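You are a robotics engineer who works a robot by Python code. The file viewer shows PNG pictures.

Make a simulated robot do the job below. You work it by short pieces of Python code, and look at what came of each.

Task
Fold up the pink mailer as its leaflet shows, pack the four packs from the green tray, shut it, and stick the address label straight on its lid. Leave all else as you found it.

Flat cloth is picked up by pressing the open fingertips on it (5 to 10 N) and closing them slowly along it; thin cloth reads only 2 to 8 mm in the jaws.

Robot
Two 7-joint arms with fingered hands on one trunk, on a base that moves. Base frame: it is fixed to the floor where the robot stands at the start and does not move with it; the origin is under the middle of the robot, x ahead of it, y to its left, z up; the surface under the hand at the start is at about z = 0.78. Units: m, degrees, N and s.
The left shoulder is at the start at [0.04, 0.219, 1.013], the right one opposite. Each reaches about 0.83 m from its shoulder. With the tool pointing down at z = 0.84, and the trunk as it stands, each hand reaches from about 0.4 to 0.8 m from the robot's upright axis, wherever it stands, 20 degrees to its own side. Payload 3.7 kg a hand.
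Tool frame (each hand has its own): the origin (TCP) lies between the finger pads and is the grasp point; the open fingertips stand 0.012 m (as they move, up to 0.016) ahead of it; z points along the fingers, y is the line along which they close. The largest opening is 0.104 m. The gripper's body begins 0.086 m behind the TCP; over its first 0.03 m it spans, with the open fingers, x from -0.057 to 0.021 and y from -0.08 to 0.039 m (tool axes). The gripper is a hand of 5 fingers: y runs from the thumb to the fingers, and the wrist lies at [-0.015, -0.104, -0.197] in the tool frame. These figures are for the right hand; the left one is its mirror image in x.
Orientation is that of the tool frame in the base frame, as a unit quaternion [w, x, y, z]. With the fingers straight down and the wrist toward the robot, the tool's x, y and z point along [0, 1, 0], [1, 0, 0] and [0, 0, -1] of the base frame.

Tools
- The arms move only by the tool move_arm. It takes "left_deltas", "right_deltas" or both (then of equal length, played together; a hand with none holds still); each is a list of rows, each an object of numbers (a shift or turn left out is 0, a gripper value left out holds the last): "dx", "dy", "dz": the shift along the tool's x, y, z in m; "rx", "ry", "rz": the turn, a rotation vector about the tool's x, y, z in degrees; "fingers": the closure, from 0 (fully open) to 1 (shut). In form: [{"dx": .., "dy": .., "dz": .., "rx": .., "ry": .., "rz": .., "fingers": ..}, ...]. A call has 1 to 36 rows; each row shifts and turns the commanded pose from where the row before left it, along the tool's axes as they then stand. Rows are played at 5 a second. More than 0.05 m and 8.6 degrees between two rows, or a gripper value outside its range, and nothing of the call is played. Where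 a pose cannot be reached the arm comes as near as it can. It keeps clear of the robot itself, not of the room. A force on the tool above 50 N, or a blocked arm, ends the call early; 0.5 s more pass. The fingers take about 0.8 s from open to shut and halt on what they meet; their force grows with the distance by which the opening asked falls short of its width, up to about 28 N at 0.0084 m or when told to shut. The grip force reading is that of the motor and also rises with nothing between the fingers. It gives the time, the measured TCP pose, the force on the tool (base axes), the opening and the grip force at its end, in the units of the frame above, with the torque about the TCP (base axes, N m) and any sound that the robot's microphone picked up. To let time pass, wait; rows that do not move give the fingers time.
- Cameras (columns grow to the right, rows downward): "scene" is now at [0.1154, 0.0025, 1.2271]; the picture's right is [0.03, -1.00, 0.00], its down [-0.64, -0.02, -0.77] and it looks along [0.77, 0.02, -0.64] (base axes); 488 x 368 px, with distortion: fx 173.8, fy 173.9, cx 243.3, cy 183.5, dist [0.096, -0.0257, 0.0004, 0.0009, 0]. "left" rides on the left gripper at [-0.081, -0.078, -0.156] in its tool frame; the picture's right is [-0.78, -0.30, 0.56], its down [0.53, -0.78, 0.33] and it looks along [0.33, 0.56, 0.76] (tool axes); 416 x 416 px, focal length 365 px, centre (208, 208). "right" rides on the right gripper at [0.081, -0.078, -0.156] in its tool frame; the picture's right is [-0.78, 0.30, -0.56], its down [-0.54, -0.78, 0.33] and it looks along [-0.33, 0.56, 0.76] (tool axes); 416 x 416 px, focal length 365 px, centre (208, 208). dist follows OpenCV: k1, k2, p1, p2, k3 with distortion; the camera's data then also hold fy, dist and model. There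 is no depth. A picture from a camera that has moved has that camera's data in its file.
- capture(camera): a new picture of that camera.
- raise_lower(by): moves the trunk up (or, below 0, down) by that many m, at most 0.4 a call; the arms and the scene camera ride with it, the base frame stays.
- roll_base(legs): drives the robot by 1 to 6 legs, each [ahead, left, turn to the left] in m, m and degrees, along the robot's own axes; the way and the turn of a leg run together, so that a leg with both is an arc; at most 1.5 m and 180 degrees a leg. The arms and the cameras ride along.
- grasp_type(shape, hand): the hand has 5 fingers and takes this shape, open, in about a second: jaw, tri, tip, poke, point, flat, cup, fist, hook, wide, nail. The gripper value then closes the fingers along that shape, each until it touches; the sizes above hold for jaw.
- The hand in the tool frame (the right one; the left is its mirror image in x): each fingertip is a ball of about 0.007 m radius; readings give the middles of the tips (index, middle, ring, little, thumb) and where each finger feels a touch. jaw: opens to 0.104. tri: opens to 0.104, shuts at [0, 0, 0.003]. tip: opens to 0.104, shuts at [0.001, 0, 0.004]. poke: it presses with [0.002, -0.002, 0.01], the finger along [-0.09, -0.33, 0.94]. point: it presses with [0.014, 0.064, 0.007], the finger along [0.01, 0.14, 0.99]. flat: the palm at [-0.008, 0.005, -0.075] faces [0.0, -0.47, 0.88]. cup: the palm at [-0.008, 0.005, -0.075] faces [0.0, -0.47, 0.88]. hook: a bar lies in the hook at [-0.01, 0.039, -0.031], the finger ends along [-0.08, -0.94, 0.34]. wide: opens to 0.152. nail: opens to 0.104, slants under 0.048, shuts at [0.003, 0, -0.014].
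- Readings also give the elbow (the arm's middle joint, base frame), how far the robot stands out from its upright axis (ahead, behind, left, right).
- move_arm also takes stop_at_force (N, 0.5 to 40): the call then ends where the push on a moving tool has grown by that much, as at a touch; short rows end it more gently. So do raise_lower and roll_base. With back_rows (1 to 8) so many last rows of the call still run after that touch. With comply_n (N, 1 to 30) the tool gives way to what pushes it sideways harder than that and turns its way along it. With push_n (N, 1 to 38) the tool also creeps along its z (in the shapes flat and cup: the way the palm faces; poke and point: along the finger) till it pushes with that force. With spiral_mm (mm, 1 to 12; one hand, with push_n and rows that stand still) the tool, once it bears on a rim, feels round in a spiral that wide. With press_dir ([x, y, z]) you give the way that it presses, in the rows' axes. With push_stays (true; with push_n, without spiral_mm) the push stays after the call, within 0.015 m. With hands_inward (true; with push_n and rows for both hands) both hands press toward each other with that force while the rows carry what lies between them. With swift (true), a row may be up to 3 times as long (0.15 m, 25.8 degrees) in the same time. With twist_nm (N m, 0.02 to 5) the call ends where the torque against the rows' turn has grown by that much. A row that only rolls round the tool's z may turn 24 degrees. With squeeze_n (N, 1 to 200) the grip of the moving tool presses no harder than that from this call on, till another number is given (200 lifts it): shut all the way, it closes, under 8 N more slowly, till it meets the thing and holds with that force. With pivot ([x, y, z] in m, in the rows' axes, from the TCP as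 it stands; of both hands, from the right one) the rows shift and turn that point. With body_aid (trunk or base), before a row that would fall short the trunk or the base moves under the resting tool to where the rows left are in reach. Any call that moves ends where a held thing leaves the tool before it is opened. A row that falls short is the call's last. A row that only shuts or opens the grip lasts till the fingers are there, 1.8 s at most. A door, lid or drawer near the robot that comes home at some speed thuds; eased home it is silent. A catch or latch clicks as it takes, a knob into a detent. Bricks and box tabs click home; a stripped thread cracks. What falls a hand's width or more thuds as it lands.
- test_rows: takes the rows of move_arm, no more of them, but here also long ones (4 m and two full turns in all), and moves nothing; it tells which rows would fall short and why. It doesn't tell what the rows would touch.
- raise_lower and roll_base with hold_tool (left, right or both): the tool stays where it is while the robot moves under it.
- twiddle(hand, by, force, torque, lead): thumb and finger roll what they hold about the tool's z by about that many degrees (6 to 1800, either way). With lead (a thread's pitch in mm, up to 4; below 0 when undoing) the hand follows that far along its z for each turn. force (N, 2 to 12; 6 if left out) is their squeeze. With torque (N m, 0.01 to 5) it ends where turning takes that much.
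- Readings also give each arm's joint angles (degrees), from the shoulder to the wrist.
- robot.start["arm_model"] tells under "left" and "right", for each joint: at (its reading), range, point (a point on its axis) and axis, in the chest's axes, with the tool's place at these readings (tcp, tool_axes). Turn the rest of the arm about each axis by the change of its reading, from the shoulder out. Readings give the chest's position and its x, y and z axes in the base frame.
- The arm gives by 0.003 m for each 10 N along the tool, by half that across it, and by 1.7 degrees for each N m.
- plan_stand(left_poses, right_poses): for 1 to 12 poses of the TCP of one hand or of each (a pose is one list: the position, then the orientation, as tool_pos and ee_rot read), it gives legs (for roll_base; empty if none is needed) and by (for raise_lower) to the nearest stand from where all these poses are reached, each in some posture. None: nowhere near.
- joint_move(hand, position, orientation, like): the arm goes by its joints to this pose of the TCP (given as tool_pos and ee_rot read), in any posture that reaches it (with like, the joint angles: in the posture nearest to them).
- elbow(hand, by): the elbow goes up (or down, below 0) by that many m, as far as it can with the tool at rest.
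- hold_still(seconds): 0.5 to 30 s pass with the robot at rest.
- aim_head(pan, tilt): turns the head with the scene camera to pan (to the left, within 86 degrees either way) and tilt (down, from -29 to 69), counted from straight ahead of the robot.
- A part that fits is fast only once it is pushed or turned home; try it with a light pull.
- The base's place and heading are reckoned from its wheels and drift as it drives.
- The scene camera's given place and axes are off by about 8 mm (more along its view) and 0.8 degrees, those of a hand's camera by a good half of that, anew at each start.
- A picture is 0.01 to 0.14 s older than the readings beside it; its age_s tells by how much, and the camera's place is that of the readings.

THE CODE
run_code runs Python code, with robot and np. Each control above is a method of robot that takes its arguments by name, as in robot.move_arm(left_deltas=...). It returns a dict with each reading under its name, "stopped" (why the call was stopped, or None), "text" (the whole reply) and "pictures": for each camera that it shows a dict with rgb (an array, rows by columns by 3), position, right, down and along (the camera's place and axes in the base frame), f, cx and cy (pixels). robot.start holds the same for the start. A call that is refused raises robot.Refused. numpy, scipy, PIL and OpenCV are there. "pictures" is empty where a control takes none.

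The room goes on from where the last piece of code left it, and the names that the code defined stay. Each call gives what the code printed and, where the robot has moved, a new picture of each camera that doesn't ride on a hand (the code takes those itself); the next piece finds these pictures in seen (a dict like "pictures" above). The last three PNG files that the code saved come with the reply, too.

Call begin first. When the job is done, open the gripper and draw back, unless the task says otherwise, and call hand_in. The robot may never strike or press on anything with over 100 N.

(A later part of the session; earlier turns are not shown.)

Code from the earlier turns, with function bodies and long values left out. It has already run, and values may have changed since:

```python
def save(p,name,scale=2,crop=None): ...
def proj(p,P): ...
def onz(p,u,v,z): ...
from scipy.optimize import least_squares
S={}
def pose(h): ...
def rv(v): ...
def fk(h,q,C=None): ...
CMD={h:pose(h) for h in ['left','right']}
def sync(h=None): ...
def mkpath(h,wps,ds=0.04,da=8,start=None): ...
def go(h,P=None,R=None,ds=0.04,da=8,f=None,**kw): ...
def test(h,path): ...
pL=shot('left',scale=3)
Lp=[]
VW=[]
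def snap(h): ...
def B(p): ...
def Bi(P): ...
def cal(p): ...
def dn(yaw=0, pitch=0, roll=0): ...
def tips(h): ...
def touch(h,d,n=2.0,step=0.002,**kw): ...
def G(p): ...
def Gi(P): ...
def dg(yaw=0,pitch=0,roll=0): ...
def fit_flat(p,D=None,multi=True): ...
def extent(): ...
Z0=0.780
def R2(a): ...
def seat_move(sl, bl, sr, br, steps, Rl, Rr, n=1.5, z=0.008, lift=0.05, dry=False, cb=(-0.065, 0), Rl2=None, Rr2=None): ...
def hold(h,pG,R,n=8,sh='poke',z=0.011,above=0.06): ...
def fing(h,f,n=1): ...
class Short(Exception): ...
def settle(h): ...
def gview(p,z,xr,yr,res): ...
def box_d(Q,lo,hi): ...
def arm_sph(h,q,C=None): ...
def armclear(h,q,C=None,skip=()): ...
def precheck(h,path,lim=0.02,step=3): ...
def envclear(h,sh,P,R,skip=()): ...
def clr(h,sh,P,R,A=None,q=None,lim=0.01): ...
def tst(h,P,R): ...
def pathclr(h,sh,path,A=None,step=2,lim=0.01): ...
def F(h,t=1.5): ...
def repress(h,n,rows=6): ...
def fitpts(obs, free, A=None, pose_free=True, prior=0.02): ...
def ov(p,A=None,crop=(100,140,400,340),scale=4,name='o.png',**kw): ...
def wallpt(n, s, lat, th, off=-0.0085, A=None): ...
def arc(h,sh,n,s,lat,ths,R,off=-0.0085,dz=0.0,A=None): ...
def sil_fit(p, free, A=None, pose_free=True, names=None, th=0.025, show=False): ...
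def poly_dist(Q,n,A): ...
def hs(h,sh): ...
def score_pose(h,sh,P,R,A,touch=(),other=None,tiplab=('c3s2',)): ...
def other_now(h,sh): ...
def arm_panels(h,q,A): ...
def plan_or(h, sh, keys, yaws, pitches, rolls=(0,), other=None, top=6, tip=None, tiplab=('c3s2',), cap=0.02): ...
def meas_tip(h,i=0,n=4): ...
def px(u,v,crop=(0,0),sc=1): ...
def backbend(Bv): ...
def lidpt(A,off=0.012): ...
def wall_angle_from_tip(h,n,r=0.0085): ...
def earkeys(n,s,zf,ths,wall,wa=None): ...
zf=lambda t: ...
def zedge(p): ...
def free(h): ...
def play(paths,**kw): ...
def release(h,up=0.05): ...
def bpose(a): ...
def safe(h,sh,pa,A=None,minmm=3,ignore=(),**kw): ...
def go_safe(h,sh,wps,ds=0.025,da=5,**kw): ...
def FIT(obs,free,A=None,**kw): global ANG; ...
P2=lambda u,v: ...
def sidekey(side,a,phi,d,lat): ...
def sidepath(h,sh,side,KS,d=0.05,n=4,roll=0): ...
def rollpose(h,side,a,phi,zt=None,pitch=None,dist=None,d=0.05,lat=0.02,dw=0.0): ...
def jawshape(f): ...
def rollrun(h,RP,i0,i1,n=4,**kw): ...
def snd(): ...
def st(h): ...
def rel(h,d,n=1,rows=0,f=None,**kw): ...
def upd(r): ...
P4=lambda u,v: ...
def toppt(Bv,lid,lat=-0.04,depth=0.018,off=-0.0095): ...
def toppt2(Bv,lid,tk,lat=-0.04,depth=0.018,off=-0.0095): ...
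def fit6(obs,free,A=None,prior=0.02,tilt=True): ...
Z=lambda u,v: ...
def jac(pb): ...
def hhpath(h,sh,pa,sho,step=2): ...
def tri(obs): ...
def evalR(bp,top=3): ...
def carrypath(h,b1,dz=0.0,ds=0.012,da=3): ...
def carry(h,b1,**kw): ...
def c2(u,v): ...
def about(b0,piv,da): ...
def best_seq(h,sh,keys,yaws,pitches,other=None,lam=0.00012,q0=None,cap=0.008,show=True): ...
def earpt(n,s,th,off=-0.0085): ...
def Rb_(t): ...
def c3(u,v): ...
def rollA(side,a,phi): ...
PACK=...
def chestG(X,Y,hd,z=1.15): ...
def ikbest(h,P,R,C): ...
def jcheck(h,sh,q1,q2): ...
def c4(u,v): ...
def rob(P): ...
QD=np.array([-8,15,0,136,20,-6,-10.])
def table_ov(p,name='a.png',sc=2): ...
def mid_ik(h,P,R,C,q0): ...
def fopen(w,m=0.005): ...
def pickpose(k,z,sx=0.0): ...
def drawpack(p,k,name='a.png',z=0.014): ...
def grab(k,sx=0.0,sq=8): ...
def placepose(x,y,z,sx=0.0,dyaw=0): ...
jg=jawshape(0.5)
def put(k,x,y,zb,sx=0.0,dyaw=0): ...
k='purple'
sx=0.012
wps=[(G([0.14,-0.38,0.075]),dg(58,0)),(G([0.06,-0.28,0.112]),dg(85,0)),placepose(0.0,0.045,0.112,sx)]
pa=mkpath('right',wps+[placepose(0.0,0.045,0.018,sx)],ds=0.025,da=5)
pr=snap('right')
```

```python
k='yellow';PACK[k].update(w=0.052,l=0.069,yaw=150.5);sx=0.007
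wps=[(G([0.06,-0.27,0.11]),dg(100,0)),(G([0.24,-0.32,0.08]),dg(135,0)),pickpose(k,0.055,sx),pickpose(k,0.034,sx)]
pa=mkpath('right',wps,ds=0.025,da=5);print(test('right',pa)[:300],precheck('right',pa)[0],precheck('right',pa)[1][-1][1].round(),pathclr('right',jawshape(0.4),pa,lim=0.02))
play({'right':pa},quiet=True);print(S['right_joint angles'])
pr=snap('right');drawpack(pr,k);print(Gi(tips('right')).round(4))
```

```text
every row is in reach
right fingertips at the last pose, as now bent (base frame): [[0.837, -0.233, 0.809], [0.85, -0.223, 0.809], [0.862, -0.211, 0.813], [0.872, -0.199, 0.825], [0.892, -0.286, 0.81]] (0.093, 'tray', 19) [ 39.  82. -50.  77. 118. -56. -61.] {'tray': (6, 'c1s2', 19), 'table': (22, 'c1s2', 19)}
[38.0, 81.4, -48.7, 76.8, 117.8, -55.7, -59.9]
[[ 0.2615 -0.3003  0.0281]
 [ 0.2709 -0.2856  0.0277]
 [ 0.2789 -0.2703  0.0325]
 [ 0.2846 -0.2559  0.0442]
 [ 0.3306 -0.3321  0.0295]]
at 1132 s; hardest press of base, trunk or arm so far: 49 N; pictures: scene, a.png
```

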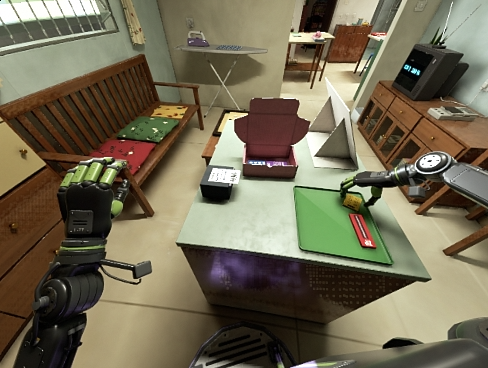

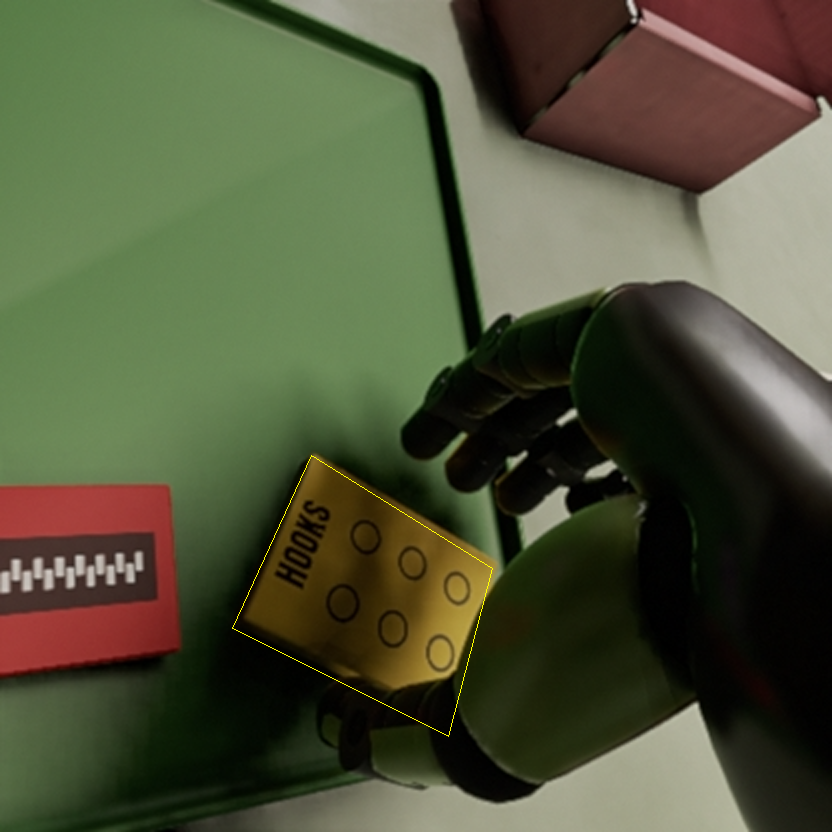

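```python
c=cal(pr);print('red end',[Gi(onz(c,*P2(*u),Z0+0.014))[:2].round(4).tolist() for u in [(168,486),(179,650),(0,487),(0,672)]])
PACK[k].update(w=0.051,c=(0.3007,-0.3093))
grab(k,sx)
go('right',CMD['right'][0]+[0,0,0.03],None,ds=0.008,quiet=True);print(S['right_finger_gap'],S['right_grip_force'])
pr=snap('right');save(pr,'a.png',2)
wps=[(G([0.22,-0.32,0.09]),dg(135,0)),(G([0.05,-0.26,0.112]),dg(100,0)),placepose(0.0,-0.059,0.112,sx)]
pa=mkpath('right',wps+[placepose(0.0,-0.059,0.025,sx)],ds=0.025,da=5);print(test('right',pa)[:200],precheck('right',pa)[0],pathclr('right',jawshape(0.38),pa,lim=0.02))
```

```text
red end [[0.2725, -0.3673], [0.3116, -0.3657], [0.2736, -0.4036], [0.3124, -0.4018]]
down [0.0131 0.0115 0.0127] [0.3, 1.9, 0.5] True [None, [-0.0067, 0.0358, 0.0122], None, None, None]
gap 0.0453 7.9 [-0.4, -0.4, 0.4] [[0.0062, 0.0256, 0.0035], [-0.011, 0.0265, 0.0041], [-0.0282, 0.0256, 0.0032], None, [-0.0006, -0.0239, 0.0034]]
[[ 0.267  -0.3058  0.014 ]
 [ 0.2742 -0.291   0.0135]
 [ 0.3215 -0.3304  0.0148]]
0.0454 7.8
every row is in reach
right fingertips at the last pose, as now bent (base frame): [[0.553, 0.067, 0.798], [0.57, 0.064, 0.798], [0.586, 0.055, 0.802], [0.6, 0.053, 0.814], [0.545, 0.007, 0.799]] (0.08, 'disp', 23) {'lid': (15, 'c1s0', 22), 'B': (14, 'c1s0', 23), 'floor': (11, 'c1s2', 23), 'rR': (17, 'c4s0', 23), 'iR': (17, 'c4s0', 23), 'table': (13, 'c1s2', 23)}
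at 1139 s; hardest press of base, trunk or arm so far: 49 N; pictures: scene, a.png
```

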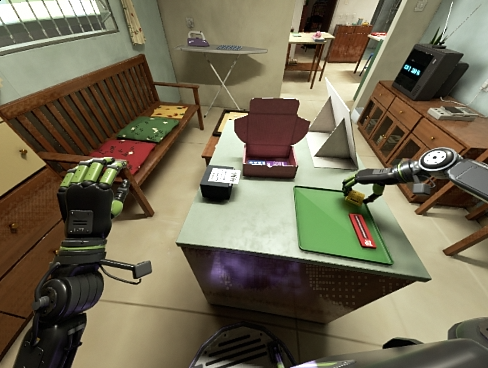

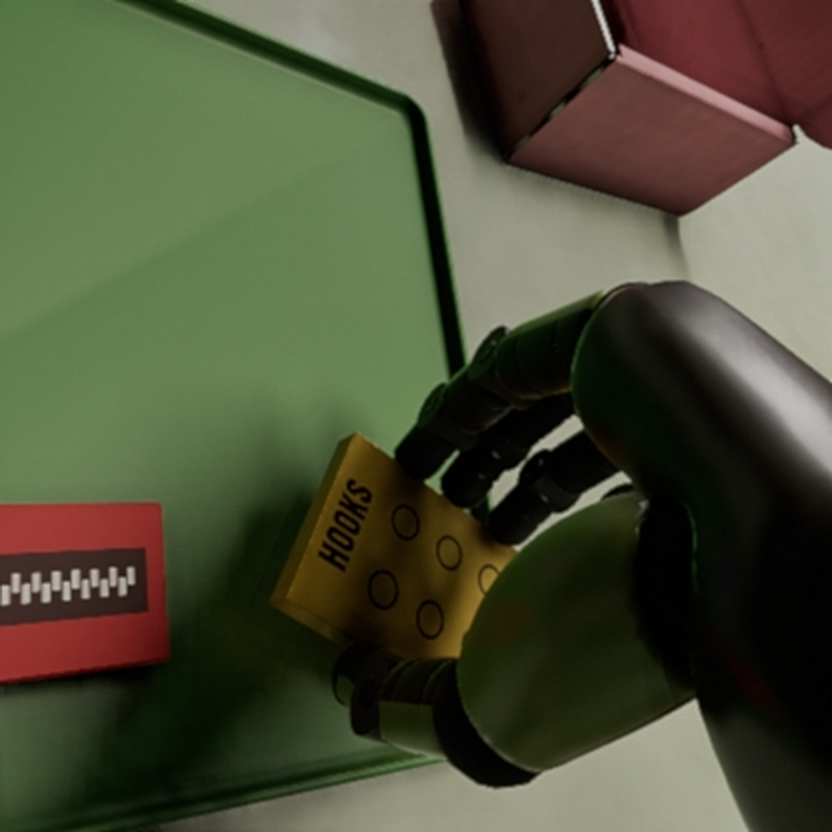

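```python
PACK[k].update(w=0.049)
go_safe('right',jg,wps,ds=0.025,da=5);print(S['right_finger_gap'])
put('yellow',0.0,-0.059,0.014,sx)
pr=snap('right');ov(pr,crop=None,scale=2,name='a.png')
```

```text
0.046
down [[-0.0329 -0.0738  0.0234]
 [-0.0333 -0.0557  0.0259]
 [ 0.0266 -0.0666  0.0262]] [0.2, -0.1, 0.3] True 0.0442
0.0576 None
at 1152 s; hardest press of base, trunk or arm so far: 49 N; pictures: scene, a.png
```

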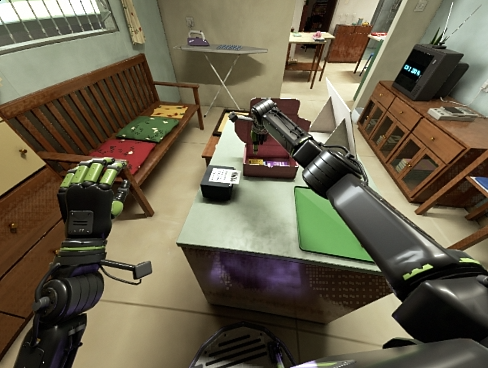

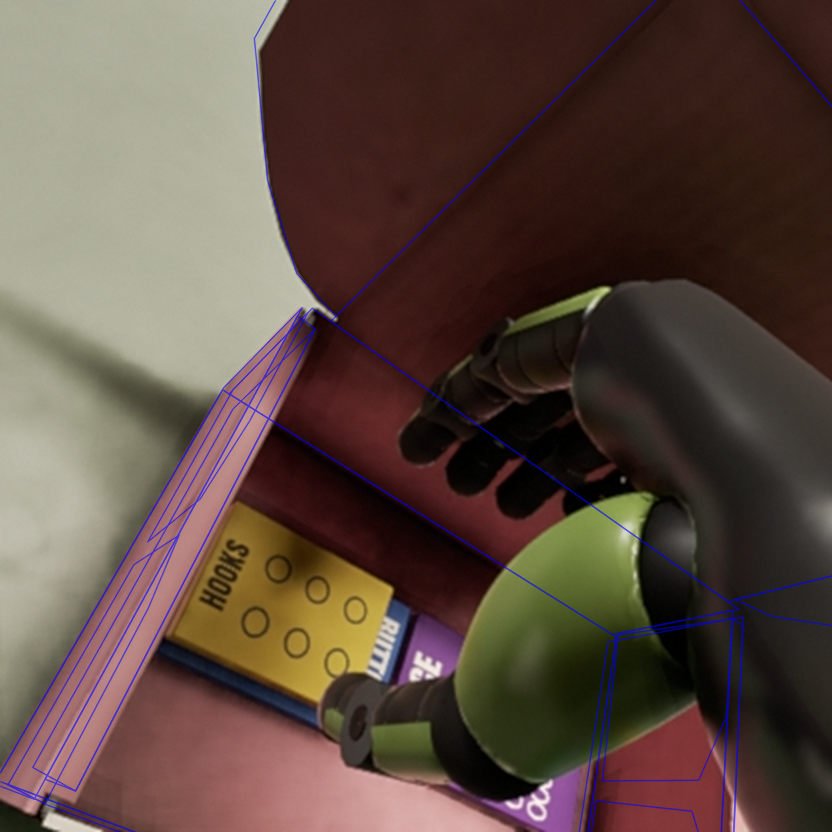

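```python
c=cal(pr);print([Bi(onz(c,*P2(*u),Z0+0.027))[:2].round(4).tolist() for u in [(238,501),(394,587),(166,636)]])
k='red';PACK[k].update(w=0.039,c=(0.2938,-0.426),yaw=181.6);sx=0.004
fing('right',fopen(0.039,0.007),2)
wps=[(G([0.06,-0.27,0.11]),dg(105,0)),(G([0.24,-0.38,0.08]),dg(160,0)),pickpose(k,0.055,sx),pickpose(k,0.034,sx)]
pa=mkpath('right',wps,ds=0.025,da=5);print(len(pa),test('right',pa)[:300],precheck('right',pa)[0],precheck('right',pa)[1][-1][1].round(),pathclr('right',jawshape(0.5),pa,lim=0.02))
play({'right':pa},quiet=True);print(S['right_joint angles'])
pr=snap('right');drawpack(pr,k);print(Gi(tips('right')).round(4))
```

```text
[[-0.0254, -0.0946], [-0.0266, -0.0265], [0.0244, -0.0956]]
26 every row is in reach
right fingertips at the last pose, as now bent (base frame): [[0.794, -0.36, 0.808], [0.799, -0.344, 0.808], [0.803, -0.327, 0.812], [0.806, -0.314, 0.824], [0.857, -0.372, 0.809]] (0.093, 'tray', 25) [ 32.  94. -55.  91. 134. -62. -92.] {'tray': (6, 'c1s2', 25), 'table': (22, 'c1s2', 25)}
[27.2, 93.8, -50.2, 91.0, 134.2, -62.1, -91.9]
[[ 0.2611 -0.4335  0.0279]
 [ 0.26   -0.4174  0.0275]
 [ 0.2587 -0.4008  0.0313]
 [ 0.2574 -0.3862  0.0433]
 [ 0.3266 -0.4269  0.0287]]
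at 1160 s; hardest press of base, trunk or arm so far: 49 N; pictures: scene, a.png
```

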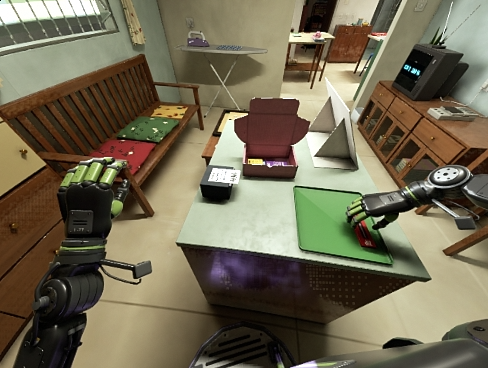

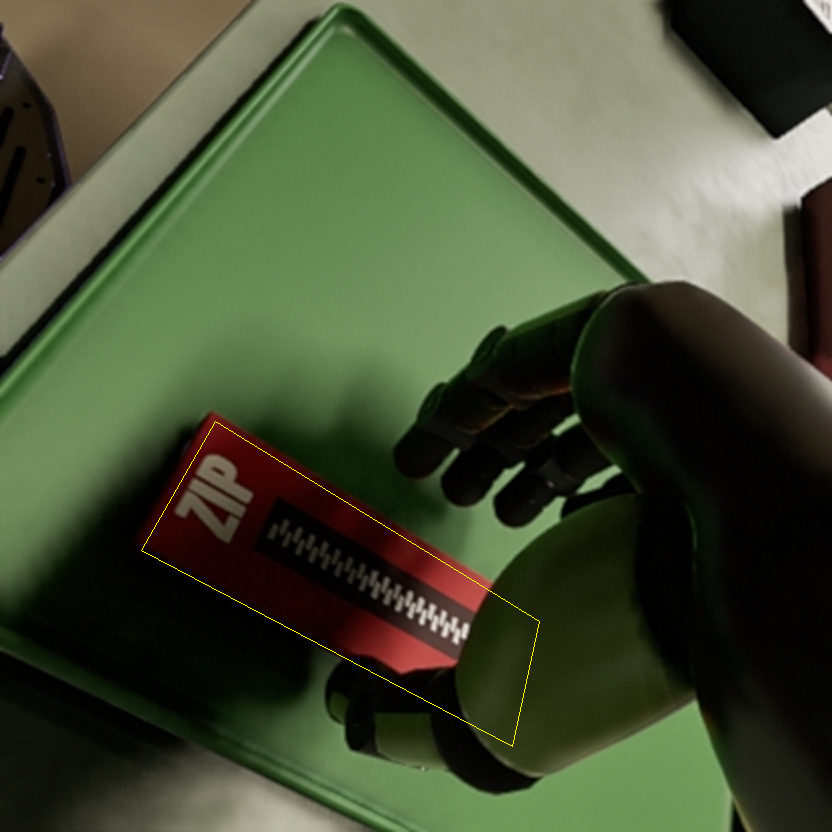

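```python
PACK[k].update(w=0.039,l=0.121,c=(0.2920,-0.4272))
grab(k,sx)
go('right',CMD['right'][0]+[0,0,0.03],None,ds=0.008,quiet=True);print(S['right_finger_gap'],S['right_grip_force'])
pr=snap('right');save(pr,'b.png',2)
wps=[(G([0.22,-0.37,0.09]),dg(155,0)),(G([0.06,-0.27,0.115]),dg(105,0)),placepose(0.0,0.037,0.115,sx)]
pa=mkpath('right',wps+[placepose(0.0,0.037,0.025,sx)],ds=0.025,da=5);print(test('right',pa)[:200],precheck('right',pa)[0],pathclr('right',jawshape(0.5),pa,lim=0.02))
if S['right_finger_gap']>0.03:
    go_safe('right',jawshape(0.6),wps,ds=0.025,da=5);print(S['right_finger_gap'])
    go('right',*placepose(0,0.037,0.05,sx),ds=0.015,quiet=True)
    pr=snap('right');ov(pr,crop=None,scale=2,name='a.png')
```

```text
down [0.0116 0.0112 0.0122] [0.6, 0.0, 1.4] True [[0.0094, 0.032, 0.0121], None, None, None, None]
gap 0.0339 7.9 [-0.2, 0.6, 1.6] [[0.0063, 0.0207, 0.0048], [-0.0111, 0.0184, 0.0049], [-0.0271, 0.0186, 0.0051], None, [0.0004, -0.0194, 0.0051]]
[[ 0.2671 -0.4383  0.0137]
 [ 0.2665 -0.4213  0.0142]
 [ 0.3166 -0.4324  0.0143]]
0.0346 8.0
every row is in reach
right fingertips at the last pose, as now bent (base frame): [[0.65, 0.037, 0.801], [0.666, 0.034, 0.802], [0.681, 0.025, 0.805], [0.696, 0.022, 0.817], [0.643, -0.012, 0.802]] (0.098, 'disp', 26) {'tray': (26, 'c1s2', 0), 'floor': (11, 'c1s2', 26), 'B': (17, 'c1s0', 26), 'table': (13, 'c1s2', 26)}
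   NOTE t=1167.7: stopped in row 4 (right hand): the held thing left the tool; the commanded pose is now the measured one
t 1167.7 stopped stopped in row 4 (right hand): the held thing left the tool; the commanded pose is now the measured one base [0.3753, -0.7161, 92.0] chest z 1.1121 out [0.478, 0.375, 0.424, 0.604]
  right [0.8049, -0.3337, 0.8477] [0.001, -0.516, 0.856, 0.003] F [-0.3, -0.6, 0.9] gap 0.0189 q [28.5, 94.7, -45.3, 96.8, 129.5, -56.2, -73.3]
  >> right joints allow a turn about the tool's z of: [40.0, -130.0] | hardest press of base, trunk or arm so far: 49 N | stops so far: 1 | stopped in row 4 (right hand): the held thing left the tool; the commanded pose is now the measured one
Traceback (most recent call last):
  File "code83", line 5, in safe
    return play({h:pa},quiet=True,**kw)
  File "code79", line 5, in play
    r=_play1(paths,**kw)
  File "code49", line 27, in play
    r=_play0(paths,**kw)
  File "code46", line 18, in play
    brief(list(paths));raise Short(r['stopped'])
                       ^^^^^^^^^^^^^^^^^^^^^^^^^
Short: stopped in row 4 (right hand): the held thing left the tool; the commanded pose is now the measured one
at 1168 s; hardest press of base, trunk or arm so far: 49 N; pictures: scene, b.png
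```

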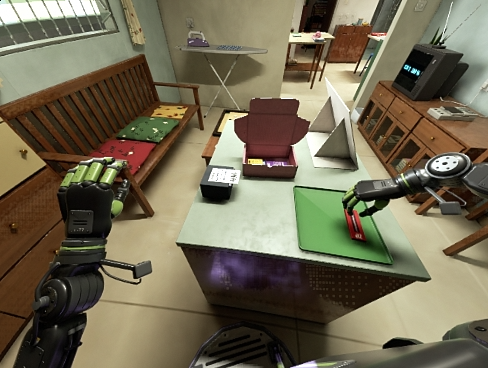

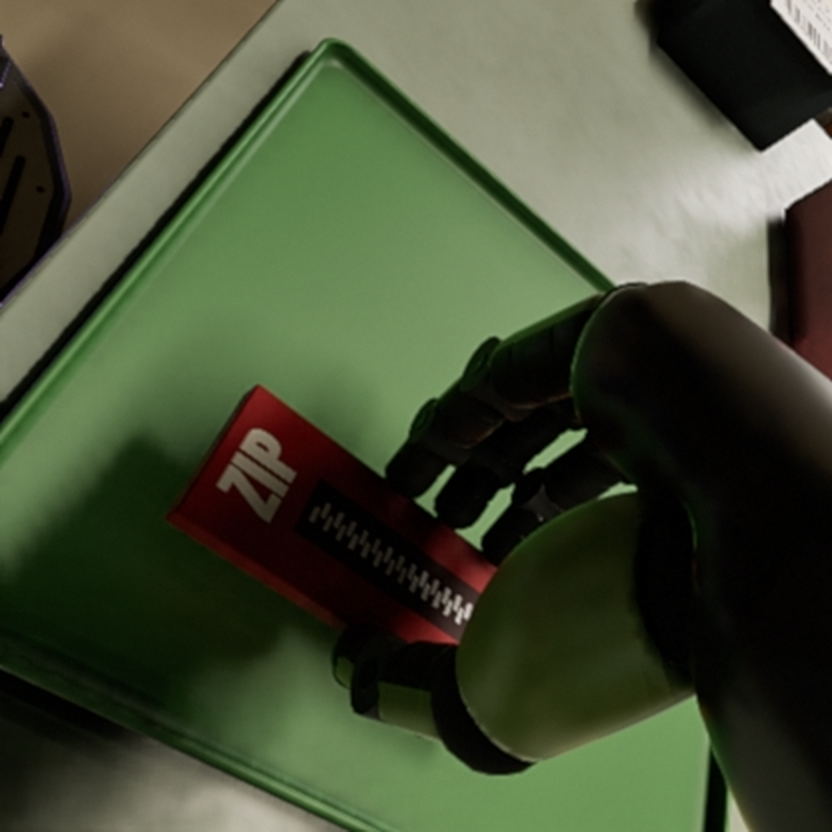

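```python
fing('right',0.45,2);sync('right')
go('right',G([0.29,-0.45,0.11]),dg(175,0),quiet=True)
pr=snap('right');pr3=pr;save(pr,'a.png',2)
go('right',G([0.31,-0.40,0.07]),dg(160,0),quiet=True)
pr=snap('right');save(pr,'b.png',2)
save(np.hstack([gview(cal(q_),0.013,(0.2,0.38),(-0.54,-0.3),0.0004) for q_ in (pr3,pr)]),'c.png',1)
```

```text
at 1172 s; hardest press of base, trunk or arm so far: 49 N; pictures: scene, a.png, b.png, c.png
```

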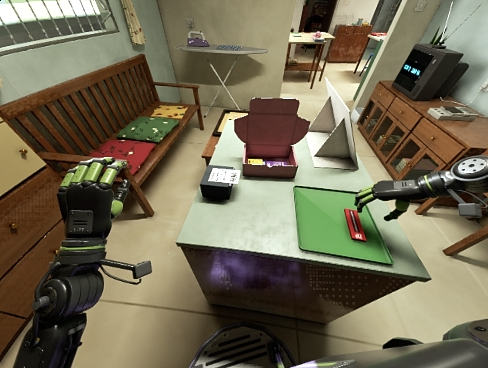

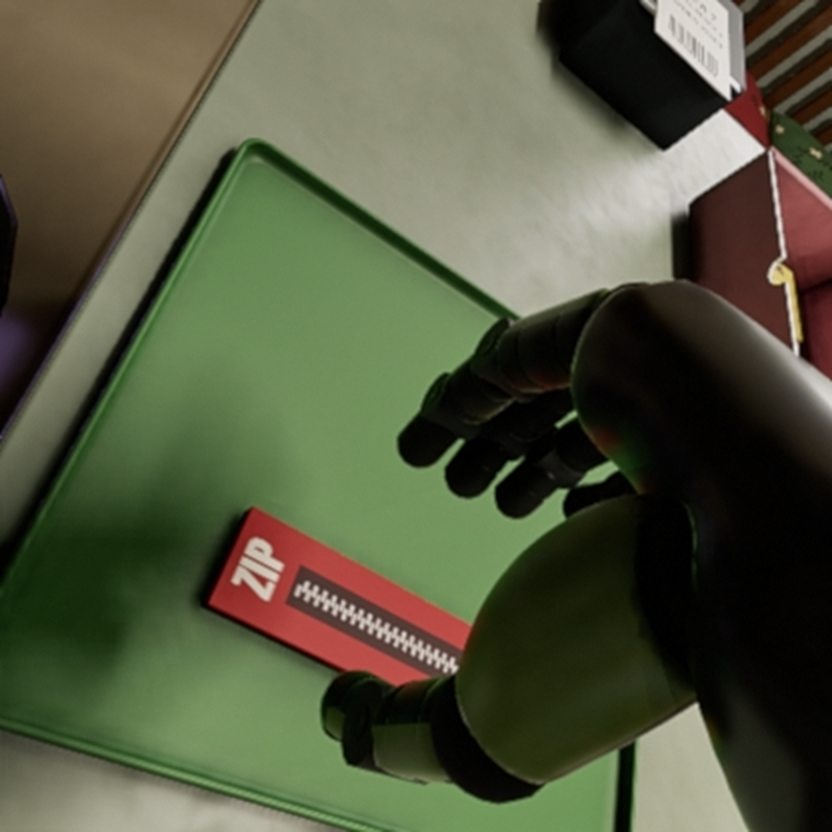

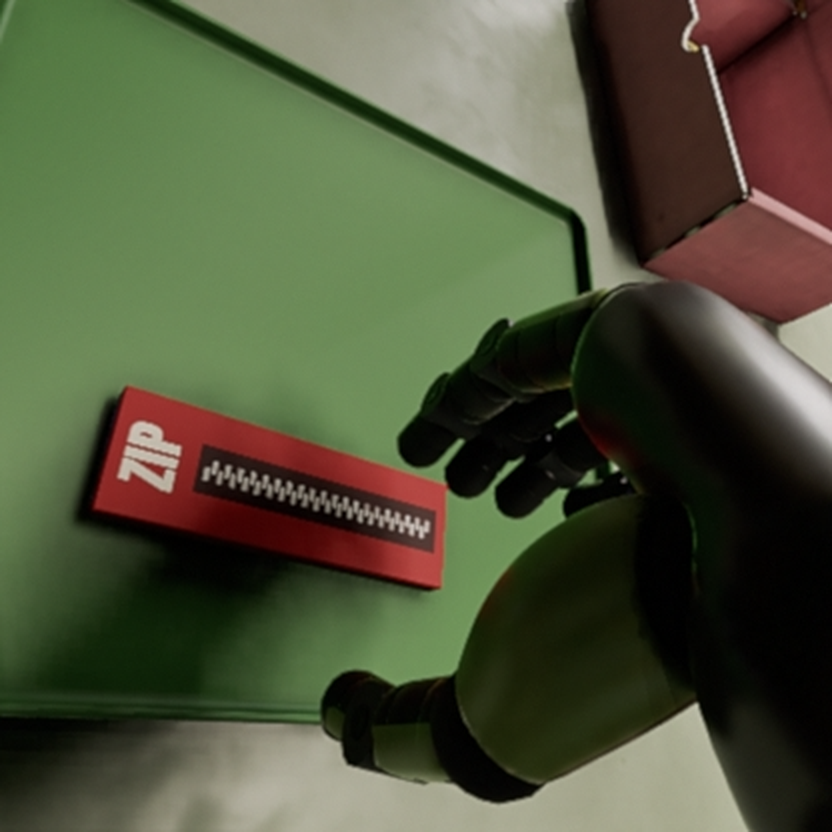

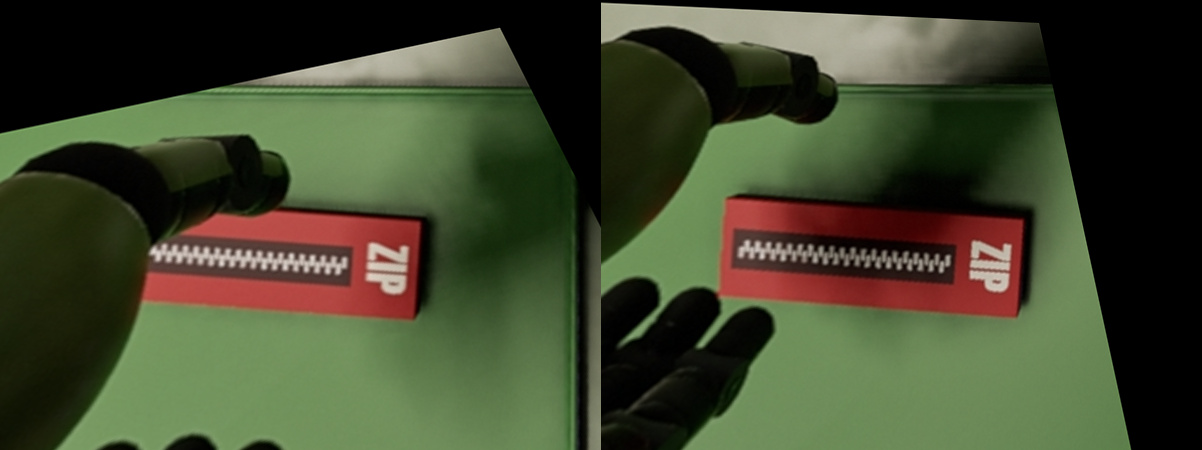

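```python
PACK[k].update(w=0.039,l=0.119,c=(0.2773,-0.4085),yaw=175.7);sx=0.002
f0=fopen(0.039,0.006);fing('right',f0,2);sync('right')
go('right',*pickpose(k,0.05,sx),ds=0.02,quiet=True);go('right',*pickpose(k,0.02,sx),ds=0.01,quiet=True)
play({'right':[CMD['right']]*6},push_n=3,quiet=True);sync('right');print(Gi(tips('right'))[[0,1,2,4],2].round(4),S['right_ft_force'],S.get('right_touch'))
upd(robot.move_arm(right_deltas=[{'fingers':f0+0.06},{'fingers':f0+0.12},{'fingers':f0+0.3},{'fingers':f0+0.3}],squeeze_n=8,push_n=3));print('gap',S['right_finger_gap'],S['right_grip_force'],S['right_ft_force'],S.get('right_touch'))
print(Gi(tips('right'))[[0,1,2,4],2].round(4),Gi(pose('right')[0]));sync('right')
go('right',CMD['right'][0]+[0,0,0.014],None,ds=0.005,quiet=True)
for i in range(3):
    upd(robot.hold_still(seconds=1));print(S['right_finger_gap'],S.get('right_touch'))
pr=snap('right');save(pr,'a.png',2)
```

```text
[0.0108 0.0108 0.0144 0.0126] [0.1, 0.2, 3.5] [[0.01, 0.032, 0.0116], None, None, None, [0.0039, -0.0366, 0.0124]]
gap 0.0378 8.2 [-1.1, -0.1, 4.9] [[0.0078, 0.0224, 0.007], [-0.0098, 0.022, 0.0066], [-0.0272, 0.0204, 0.0028], None, [0.0006, -0.0195, 0.0025]]
[0.0108 0.0101 0.0151 0.0114] [ 0.27402365 -0.41267983  0.0148    ]
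0.0374 [[0.0059, 0.0207, 0.0045], [-0.0109, 0.0217, 0.0044], [-0.0272, 0.0216, 0.0042], None, [0.0012, -0.0195, 0.003]]
0.0376 [[0.0059, 0.0207, 0.0047], [-0.0108, 0.0207, 0.0045], [-0.0269, 0.0207, 0.0043], None, [0.0005, -0.0186, 0.0019]]
0.0376 [[0.0052, 0.0206, 0.0037], [-0.0116, 0.0208, 0.0044], [-0.0267, 0.0202, 0.0042], None, [-0.0002, -0.0189, 0.0028]]
at 1182 s; hardest press of base, trunk or arm so far: 49 N; pictures: scene, a.png
```

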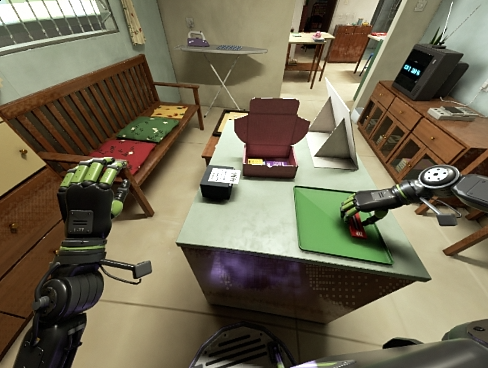

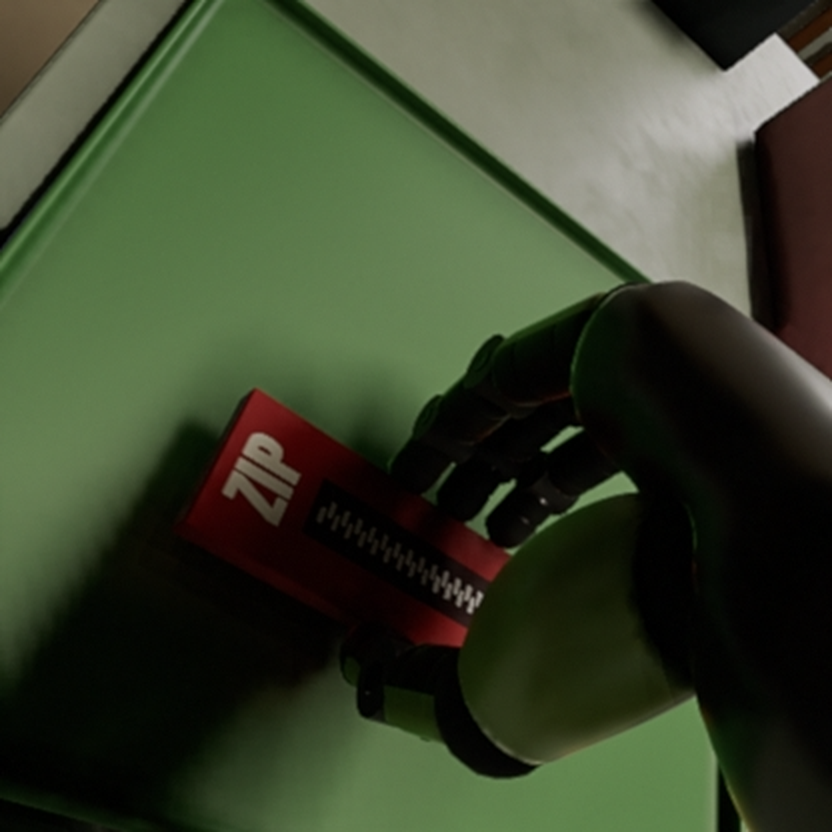

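```python
c=cal(pr);P,R=pose('right');e=[(onz(c,*P2(*u),P[2]-0.001)-P)@R for u in [(255,388),(178,525)]];print(np.round(e,4))
xe=(e[0][0]+e[1][0])/2;sx=-(xe-0.0595);dy=float(np.degrees(np.arctan2(e[0][0]-e[1][0],e[0][1]-e[1][1])));print(sx,dy)
go('right',CMD['right'][0]+[0,0,0.02],None,ds=0.008,quiet=True)
wps=[(G([0.2,-0.36,0.06]),dg(155,0)),(G([0.08,-0.29,0.105]),dg(110,0)),placepose(0.0,0.036,0.105,sx)]
go_safe('right',jawshape(0.6),wps,ds=0.015,da=4);print(S['right_finger_gap'])
go('right',*placepose(0,0.036,0.05,sx),ds=0.012,quiet=True)
pr=snap('right');ov(pr,crop=None,scale=2,name='a.png');print(S['right_finger_gap'])
```

```text
[[ 0.0562  0.0214  0.0011]
 [ 0.0566 -0.0184  0.0011]]
0.003075094062433656 -0.5350801716953473
0.0368
0.0368
at 1192 s; hardest press of base, trunk or arm so far: 49 N; pictures: scene, a.png
```

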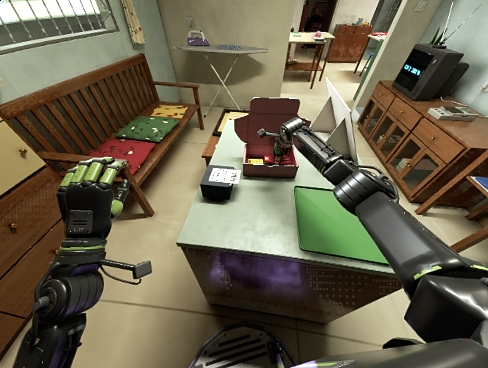

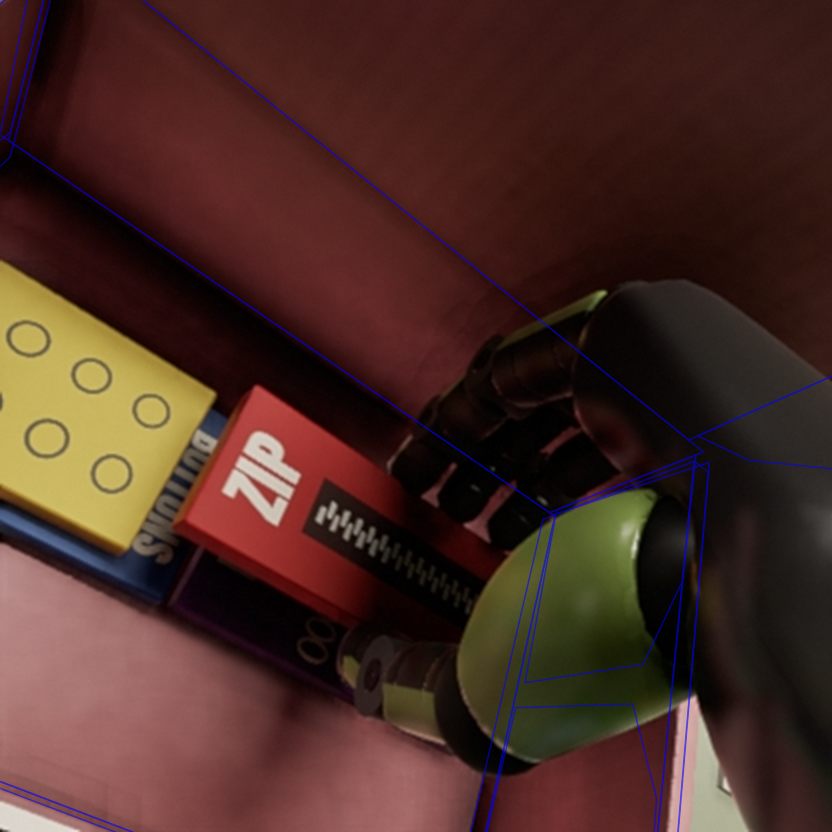

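```python
go('right',*placepose(0,0.036,0.036,sx),ds=0.008,quiet=True)
touch('right',[0,0,-0.016],n=1.5,step=0.002,quiet=True);sync('right');print('down',Bi(tips('right'))[[0,1,4]].round(4),S['right_ft_force'],S['stopped'] is not None,S['right_finger_gap'])
go('right',CMD['right'][0]+[0,0,0.001],None,quiet=True)
f=fopen(0.039,0.007)
upd(robot.move_arm(right_deltas=[{'fingers':f+0.08},{'fingers':f+0.03},{'fingers':f},{'fingers':f}]));sync('right');print(S['right_finger_gap'],S.get('right_touch'))
go('right',CMD['right'][0]+[0,0,0.02],None,ds=0.008,quiet=True)
go('right',*placepose(0.0,0.036,0.105,sx),ds=0.025,quiet=True)
go_safe('right',jawshape(0.5),[(B([0.03,0.075,0.15]),dn(175,-8))])
pr=snap('right');ov(pr,crop=None,scale=2,name='a.png')
```

```text
down [[-0.0266  0.0269  0.0205]
 [-0.0282  0.0437  0.0198]
 [ 0.024   0.0335  0.0222]] [0.3, 1.0, -0.1] True 0.037
0.0493 None
at 1201 s; hardest press of base, trunk or arm so far: 49 N; pictures: scene, a.png
```

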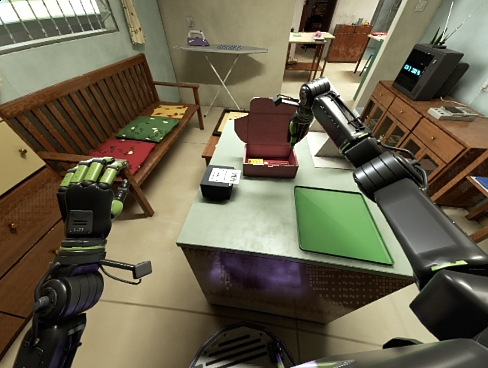

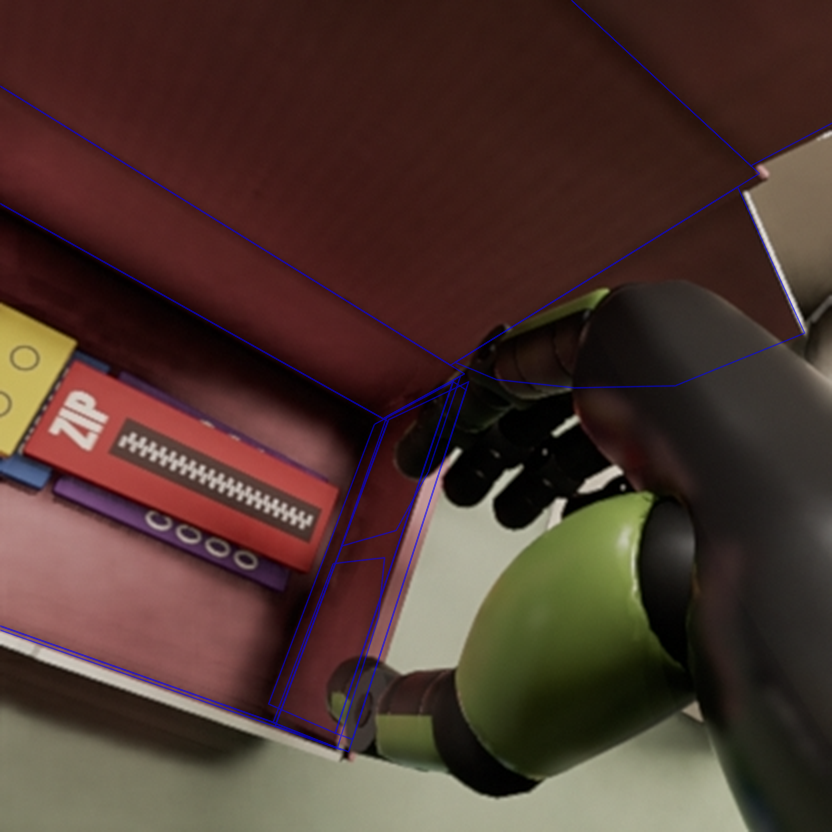

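```python
c=cal(pr);print([Bi(onz(c,*P2(*u),Z0+0.025))[:2].round(4).tolist() for u in [(337,487),(306,571)]])
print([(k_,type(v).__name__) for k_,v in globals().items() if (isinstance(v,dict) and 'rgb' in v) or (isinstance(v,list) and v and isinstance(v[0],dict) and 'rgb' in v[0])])
LP=[]
go_safe('right',jawshape(0.5),[(G([0.03,-0.27,0.16]),dg(110,5))])
go_safe('right',jawshape(0.5),[(G([-0.06,-0.30,0.16]),dg(150,20)),(G([-0.08,-0.27,0.15]),dg(170,25))]);LP.append(snap('right'))
go_safe('right',jawshape(0.5),[(G([-0.06,-0.29,0.10]),dg(165,45))]);LP.append(snap('right'))
go_safe('right',jawshape(0.5),[(G([-0.05,-0.33,0.12]),dg(140,35)),(G([-0.09,-0.36,0.12]),dg(115,38))]);LP.append(snap('right'))
for q_,n in zip(LP,'abc'): save(q_,n+'.png',2)
```

```text
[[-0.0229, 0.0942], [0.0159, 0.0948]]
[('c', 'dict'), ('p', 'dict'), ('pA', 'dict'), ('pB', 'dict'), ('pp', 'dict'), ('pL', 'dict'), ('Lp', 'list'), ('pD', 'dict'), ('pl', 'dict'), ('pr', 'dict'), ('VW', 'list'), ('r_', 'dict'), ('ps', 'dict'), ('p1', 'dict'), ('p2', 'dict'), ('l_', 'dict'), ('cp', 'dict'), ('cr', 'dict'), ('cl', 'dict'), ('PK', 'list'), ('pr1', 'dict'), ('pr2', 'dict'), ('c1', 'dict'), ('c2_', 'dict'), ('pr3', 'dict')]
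at 1212 s; hardest press of base, trunk or arm so far: 49 N; pictures: scene, a.png, b.png, c.png
```

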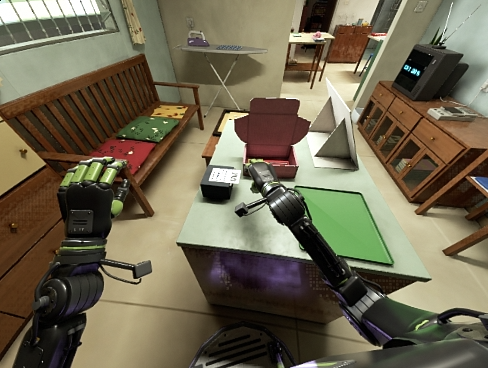

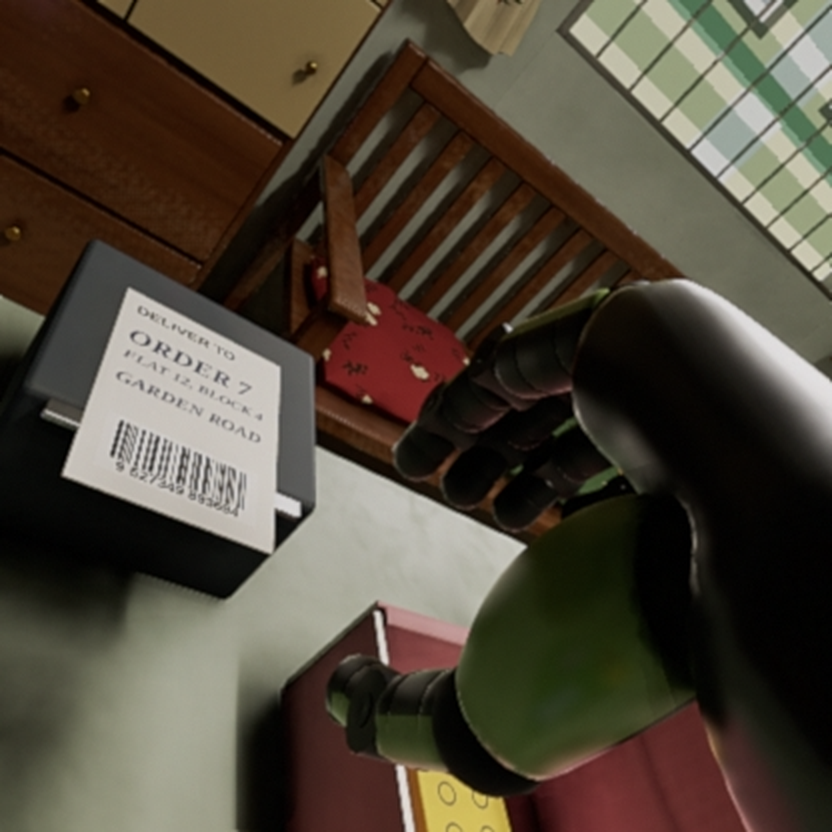

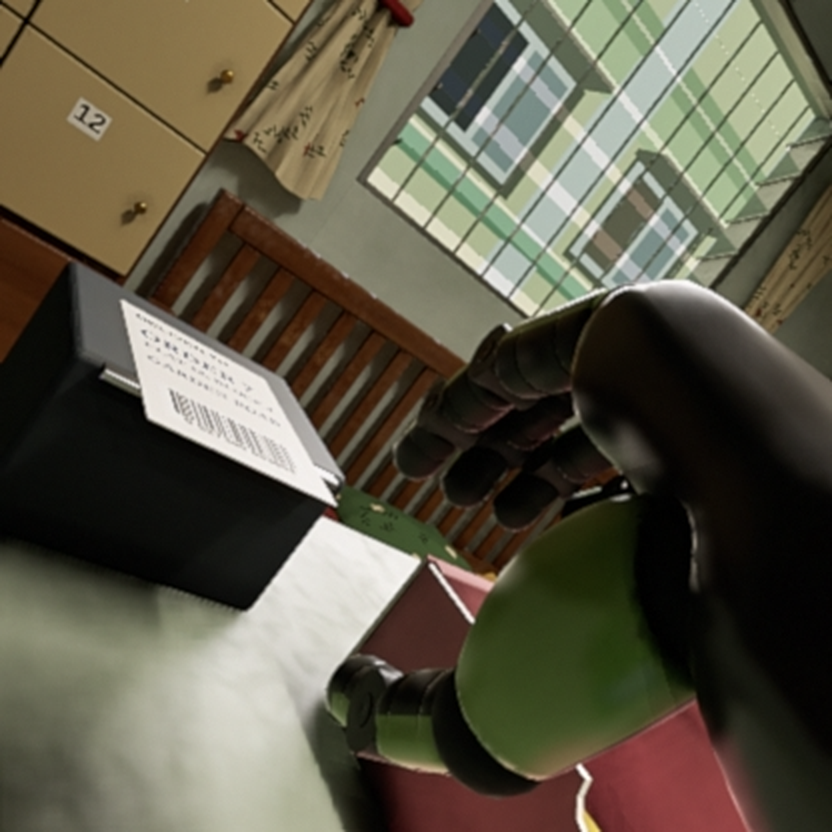

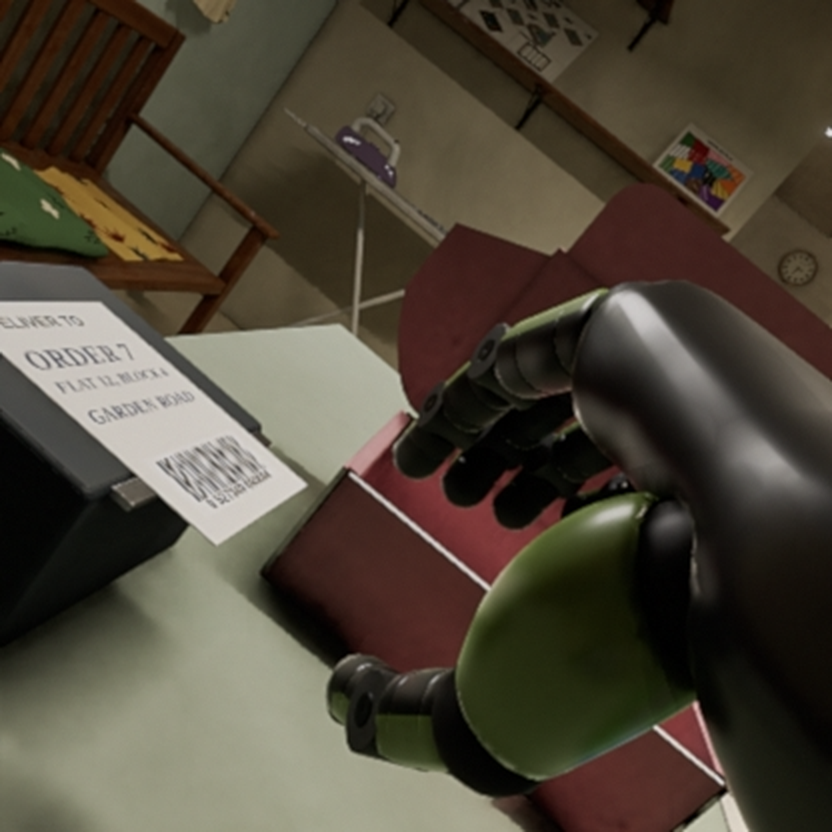

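```python
def triG(obs):
    f=lambda x:np.concatenate([proj(p_,G(x))-np.array(u) for p_,u in obs])
    s=least_squares(f,[-0.2,-0.3,0.07],x_scale=0.001);return s.x,f(s.x).round(1)
c0,c1_,c2b=[cal(q_) for q_ in LP]
LAB={}
for nm,o in {'TL':[(c0,(129,288)),(c1_,(121,300))],'TR':[(c0,(280,367)),(c1_,(267,380)),(c2b,(100,302))],'BR':[(c0,(272,553)),(c1_,(336,507)),(c2b,(306,484))],'BL':[(c0,(62,475)),(c1_,(147,418)),(c2b,(218,545))],
  'barL':[(c0,(42,415)),(c1_,(101,378)),(c2b,(128,510))],'dispFR_bottom':[(c0,(226,598)),(c1_,(247,609)),(c2b,(176,545))],'dispFL_top':[(c0,(22,388)),(c1_,(77,358)),(c2b,(90,497))]}.items():
    x,e=triG([(a,P2(*b)) for a,b in o]);LAB[nm]=x;print(nm,x.round(4),e)
print(len(Lp),len(VW))
save(pL,'a.png',2)
save(np.hstack([q_['rgb'] for q_ in Lp if q_['rgb'].shape[0]==416]),'b.png',1)
```

```text
TL [-0.2502 -0.3453  0.0776] [-0.3 -0.4  0.3  0.4]
TR [-0.2529 -0.2685  0.0772] [ 0.4 -0.5 -0.8  0.5  0.4 -0.1]
BR [-0.1389 -0.2667  0.0767] [ 0.2 -0.8  0.   0.4  0.2  0.5]
BL [-0.1365 -0.3436  0.0775] [-0.  -1.4  0.6  0.7  0.   0.9]
barL [-0.1612 -0.3556  0.0738] [-0.2 -0.8  0.5  0.4 -0.1  0.4]
dispFR_bottom [-0.1708 -0.2492  0.0049] [-0.7 -0.5  0.4  0.7  0.1 -0.5]
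dispFL_top [-0.1691 -0.364   0.0741] [ 0.8 -0.3  0.2 -0.6 -0.2  1.1]
5 14
at 1212 s; hardest press of base, trunk or arm so far: 49 N; pictures: a.png
```

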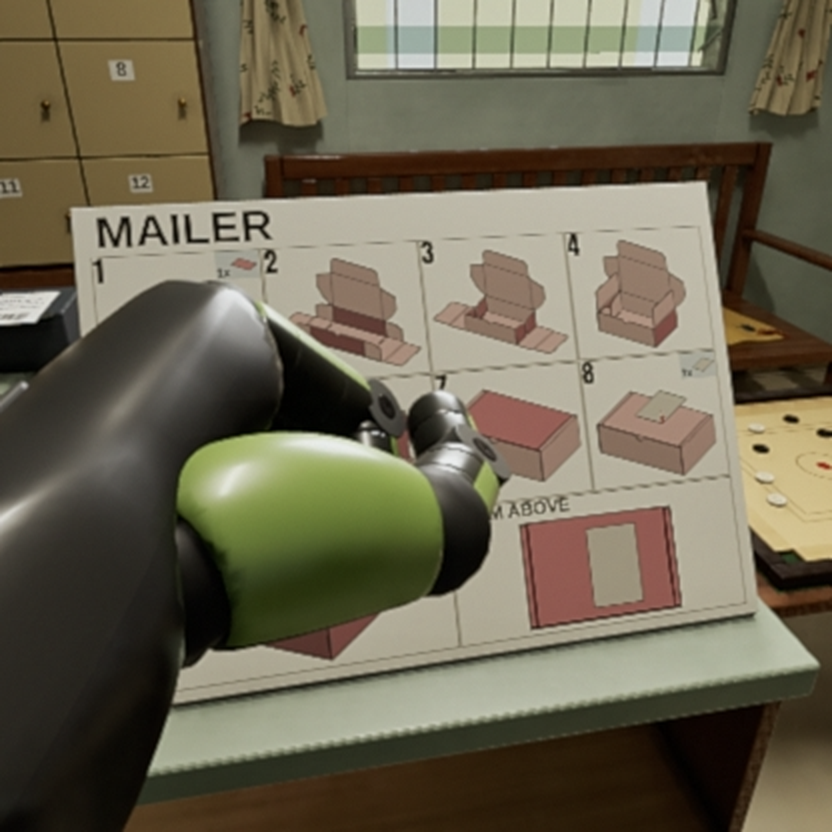

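```python
go_safe('right',jawshape(0.5),[(G([-0.02,-0.38,0.2]),dg(112,45))])
upd(robot.raise_lower(by=float(1.205-S['chest position'][2])));sync()
P,R,_=fk('right',QD);P=P+rv([0,0,S['robot x, y, heading'][2]])@[0.02,-0.04,0]
go_safe('right',jawshape(0.5),[(P,R)]);print(S['right_joint angles'],rob(S['right_elbow']).round(2))
upd(robot.elbow(hand='right',by=-0.35));sync('right');print(S['right_joint angles'],rob(S['right_elbow']).round(2))
print(S['stands out'],Gi(pose('right')[0]),Gi(pose('left')[0]))
```

```text
[-6.7, 24.3, 3.8, 131.6, -15.9, -2.9, 35.4] [ 0.03 -0.35  0.91]
   NOTE t=1219.3: right hand out of reach, approached as far as the arm can: row 1
[-3.7, 4.3, 14.0, 131.5, 79.1, -20.6, -68.0] [ 0.04 -0.25  0.89]
[0.497, 0.314, 0.426, 0.344] [ 0.02765348 -0.37372962  0.3552    ] [-0.36504701 -0.53923061  0.3562    ]
at 1219 s; hardest press of base, trunk or arm so far: 49 N; pictures: scene
```

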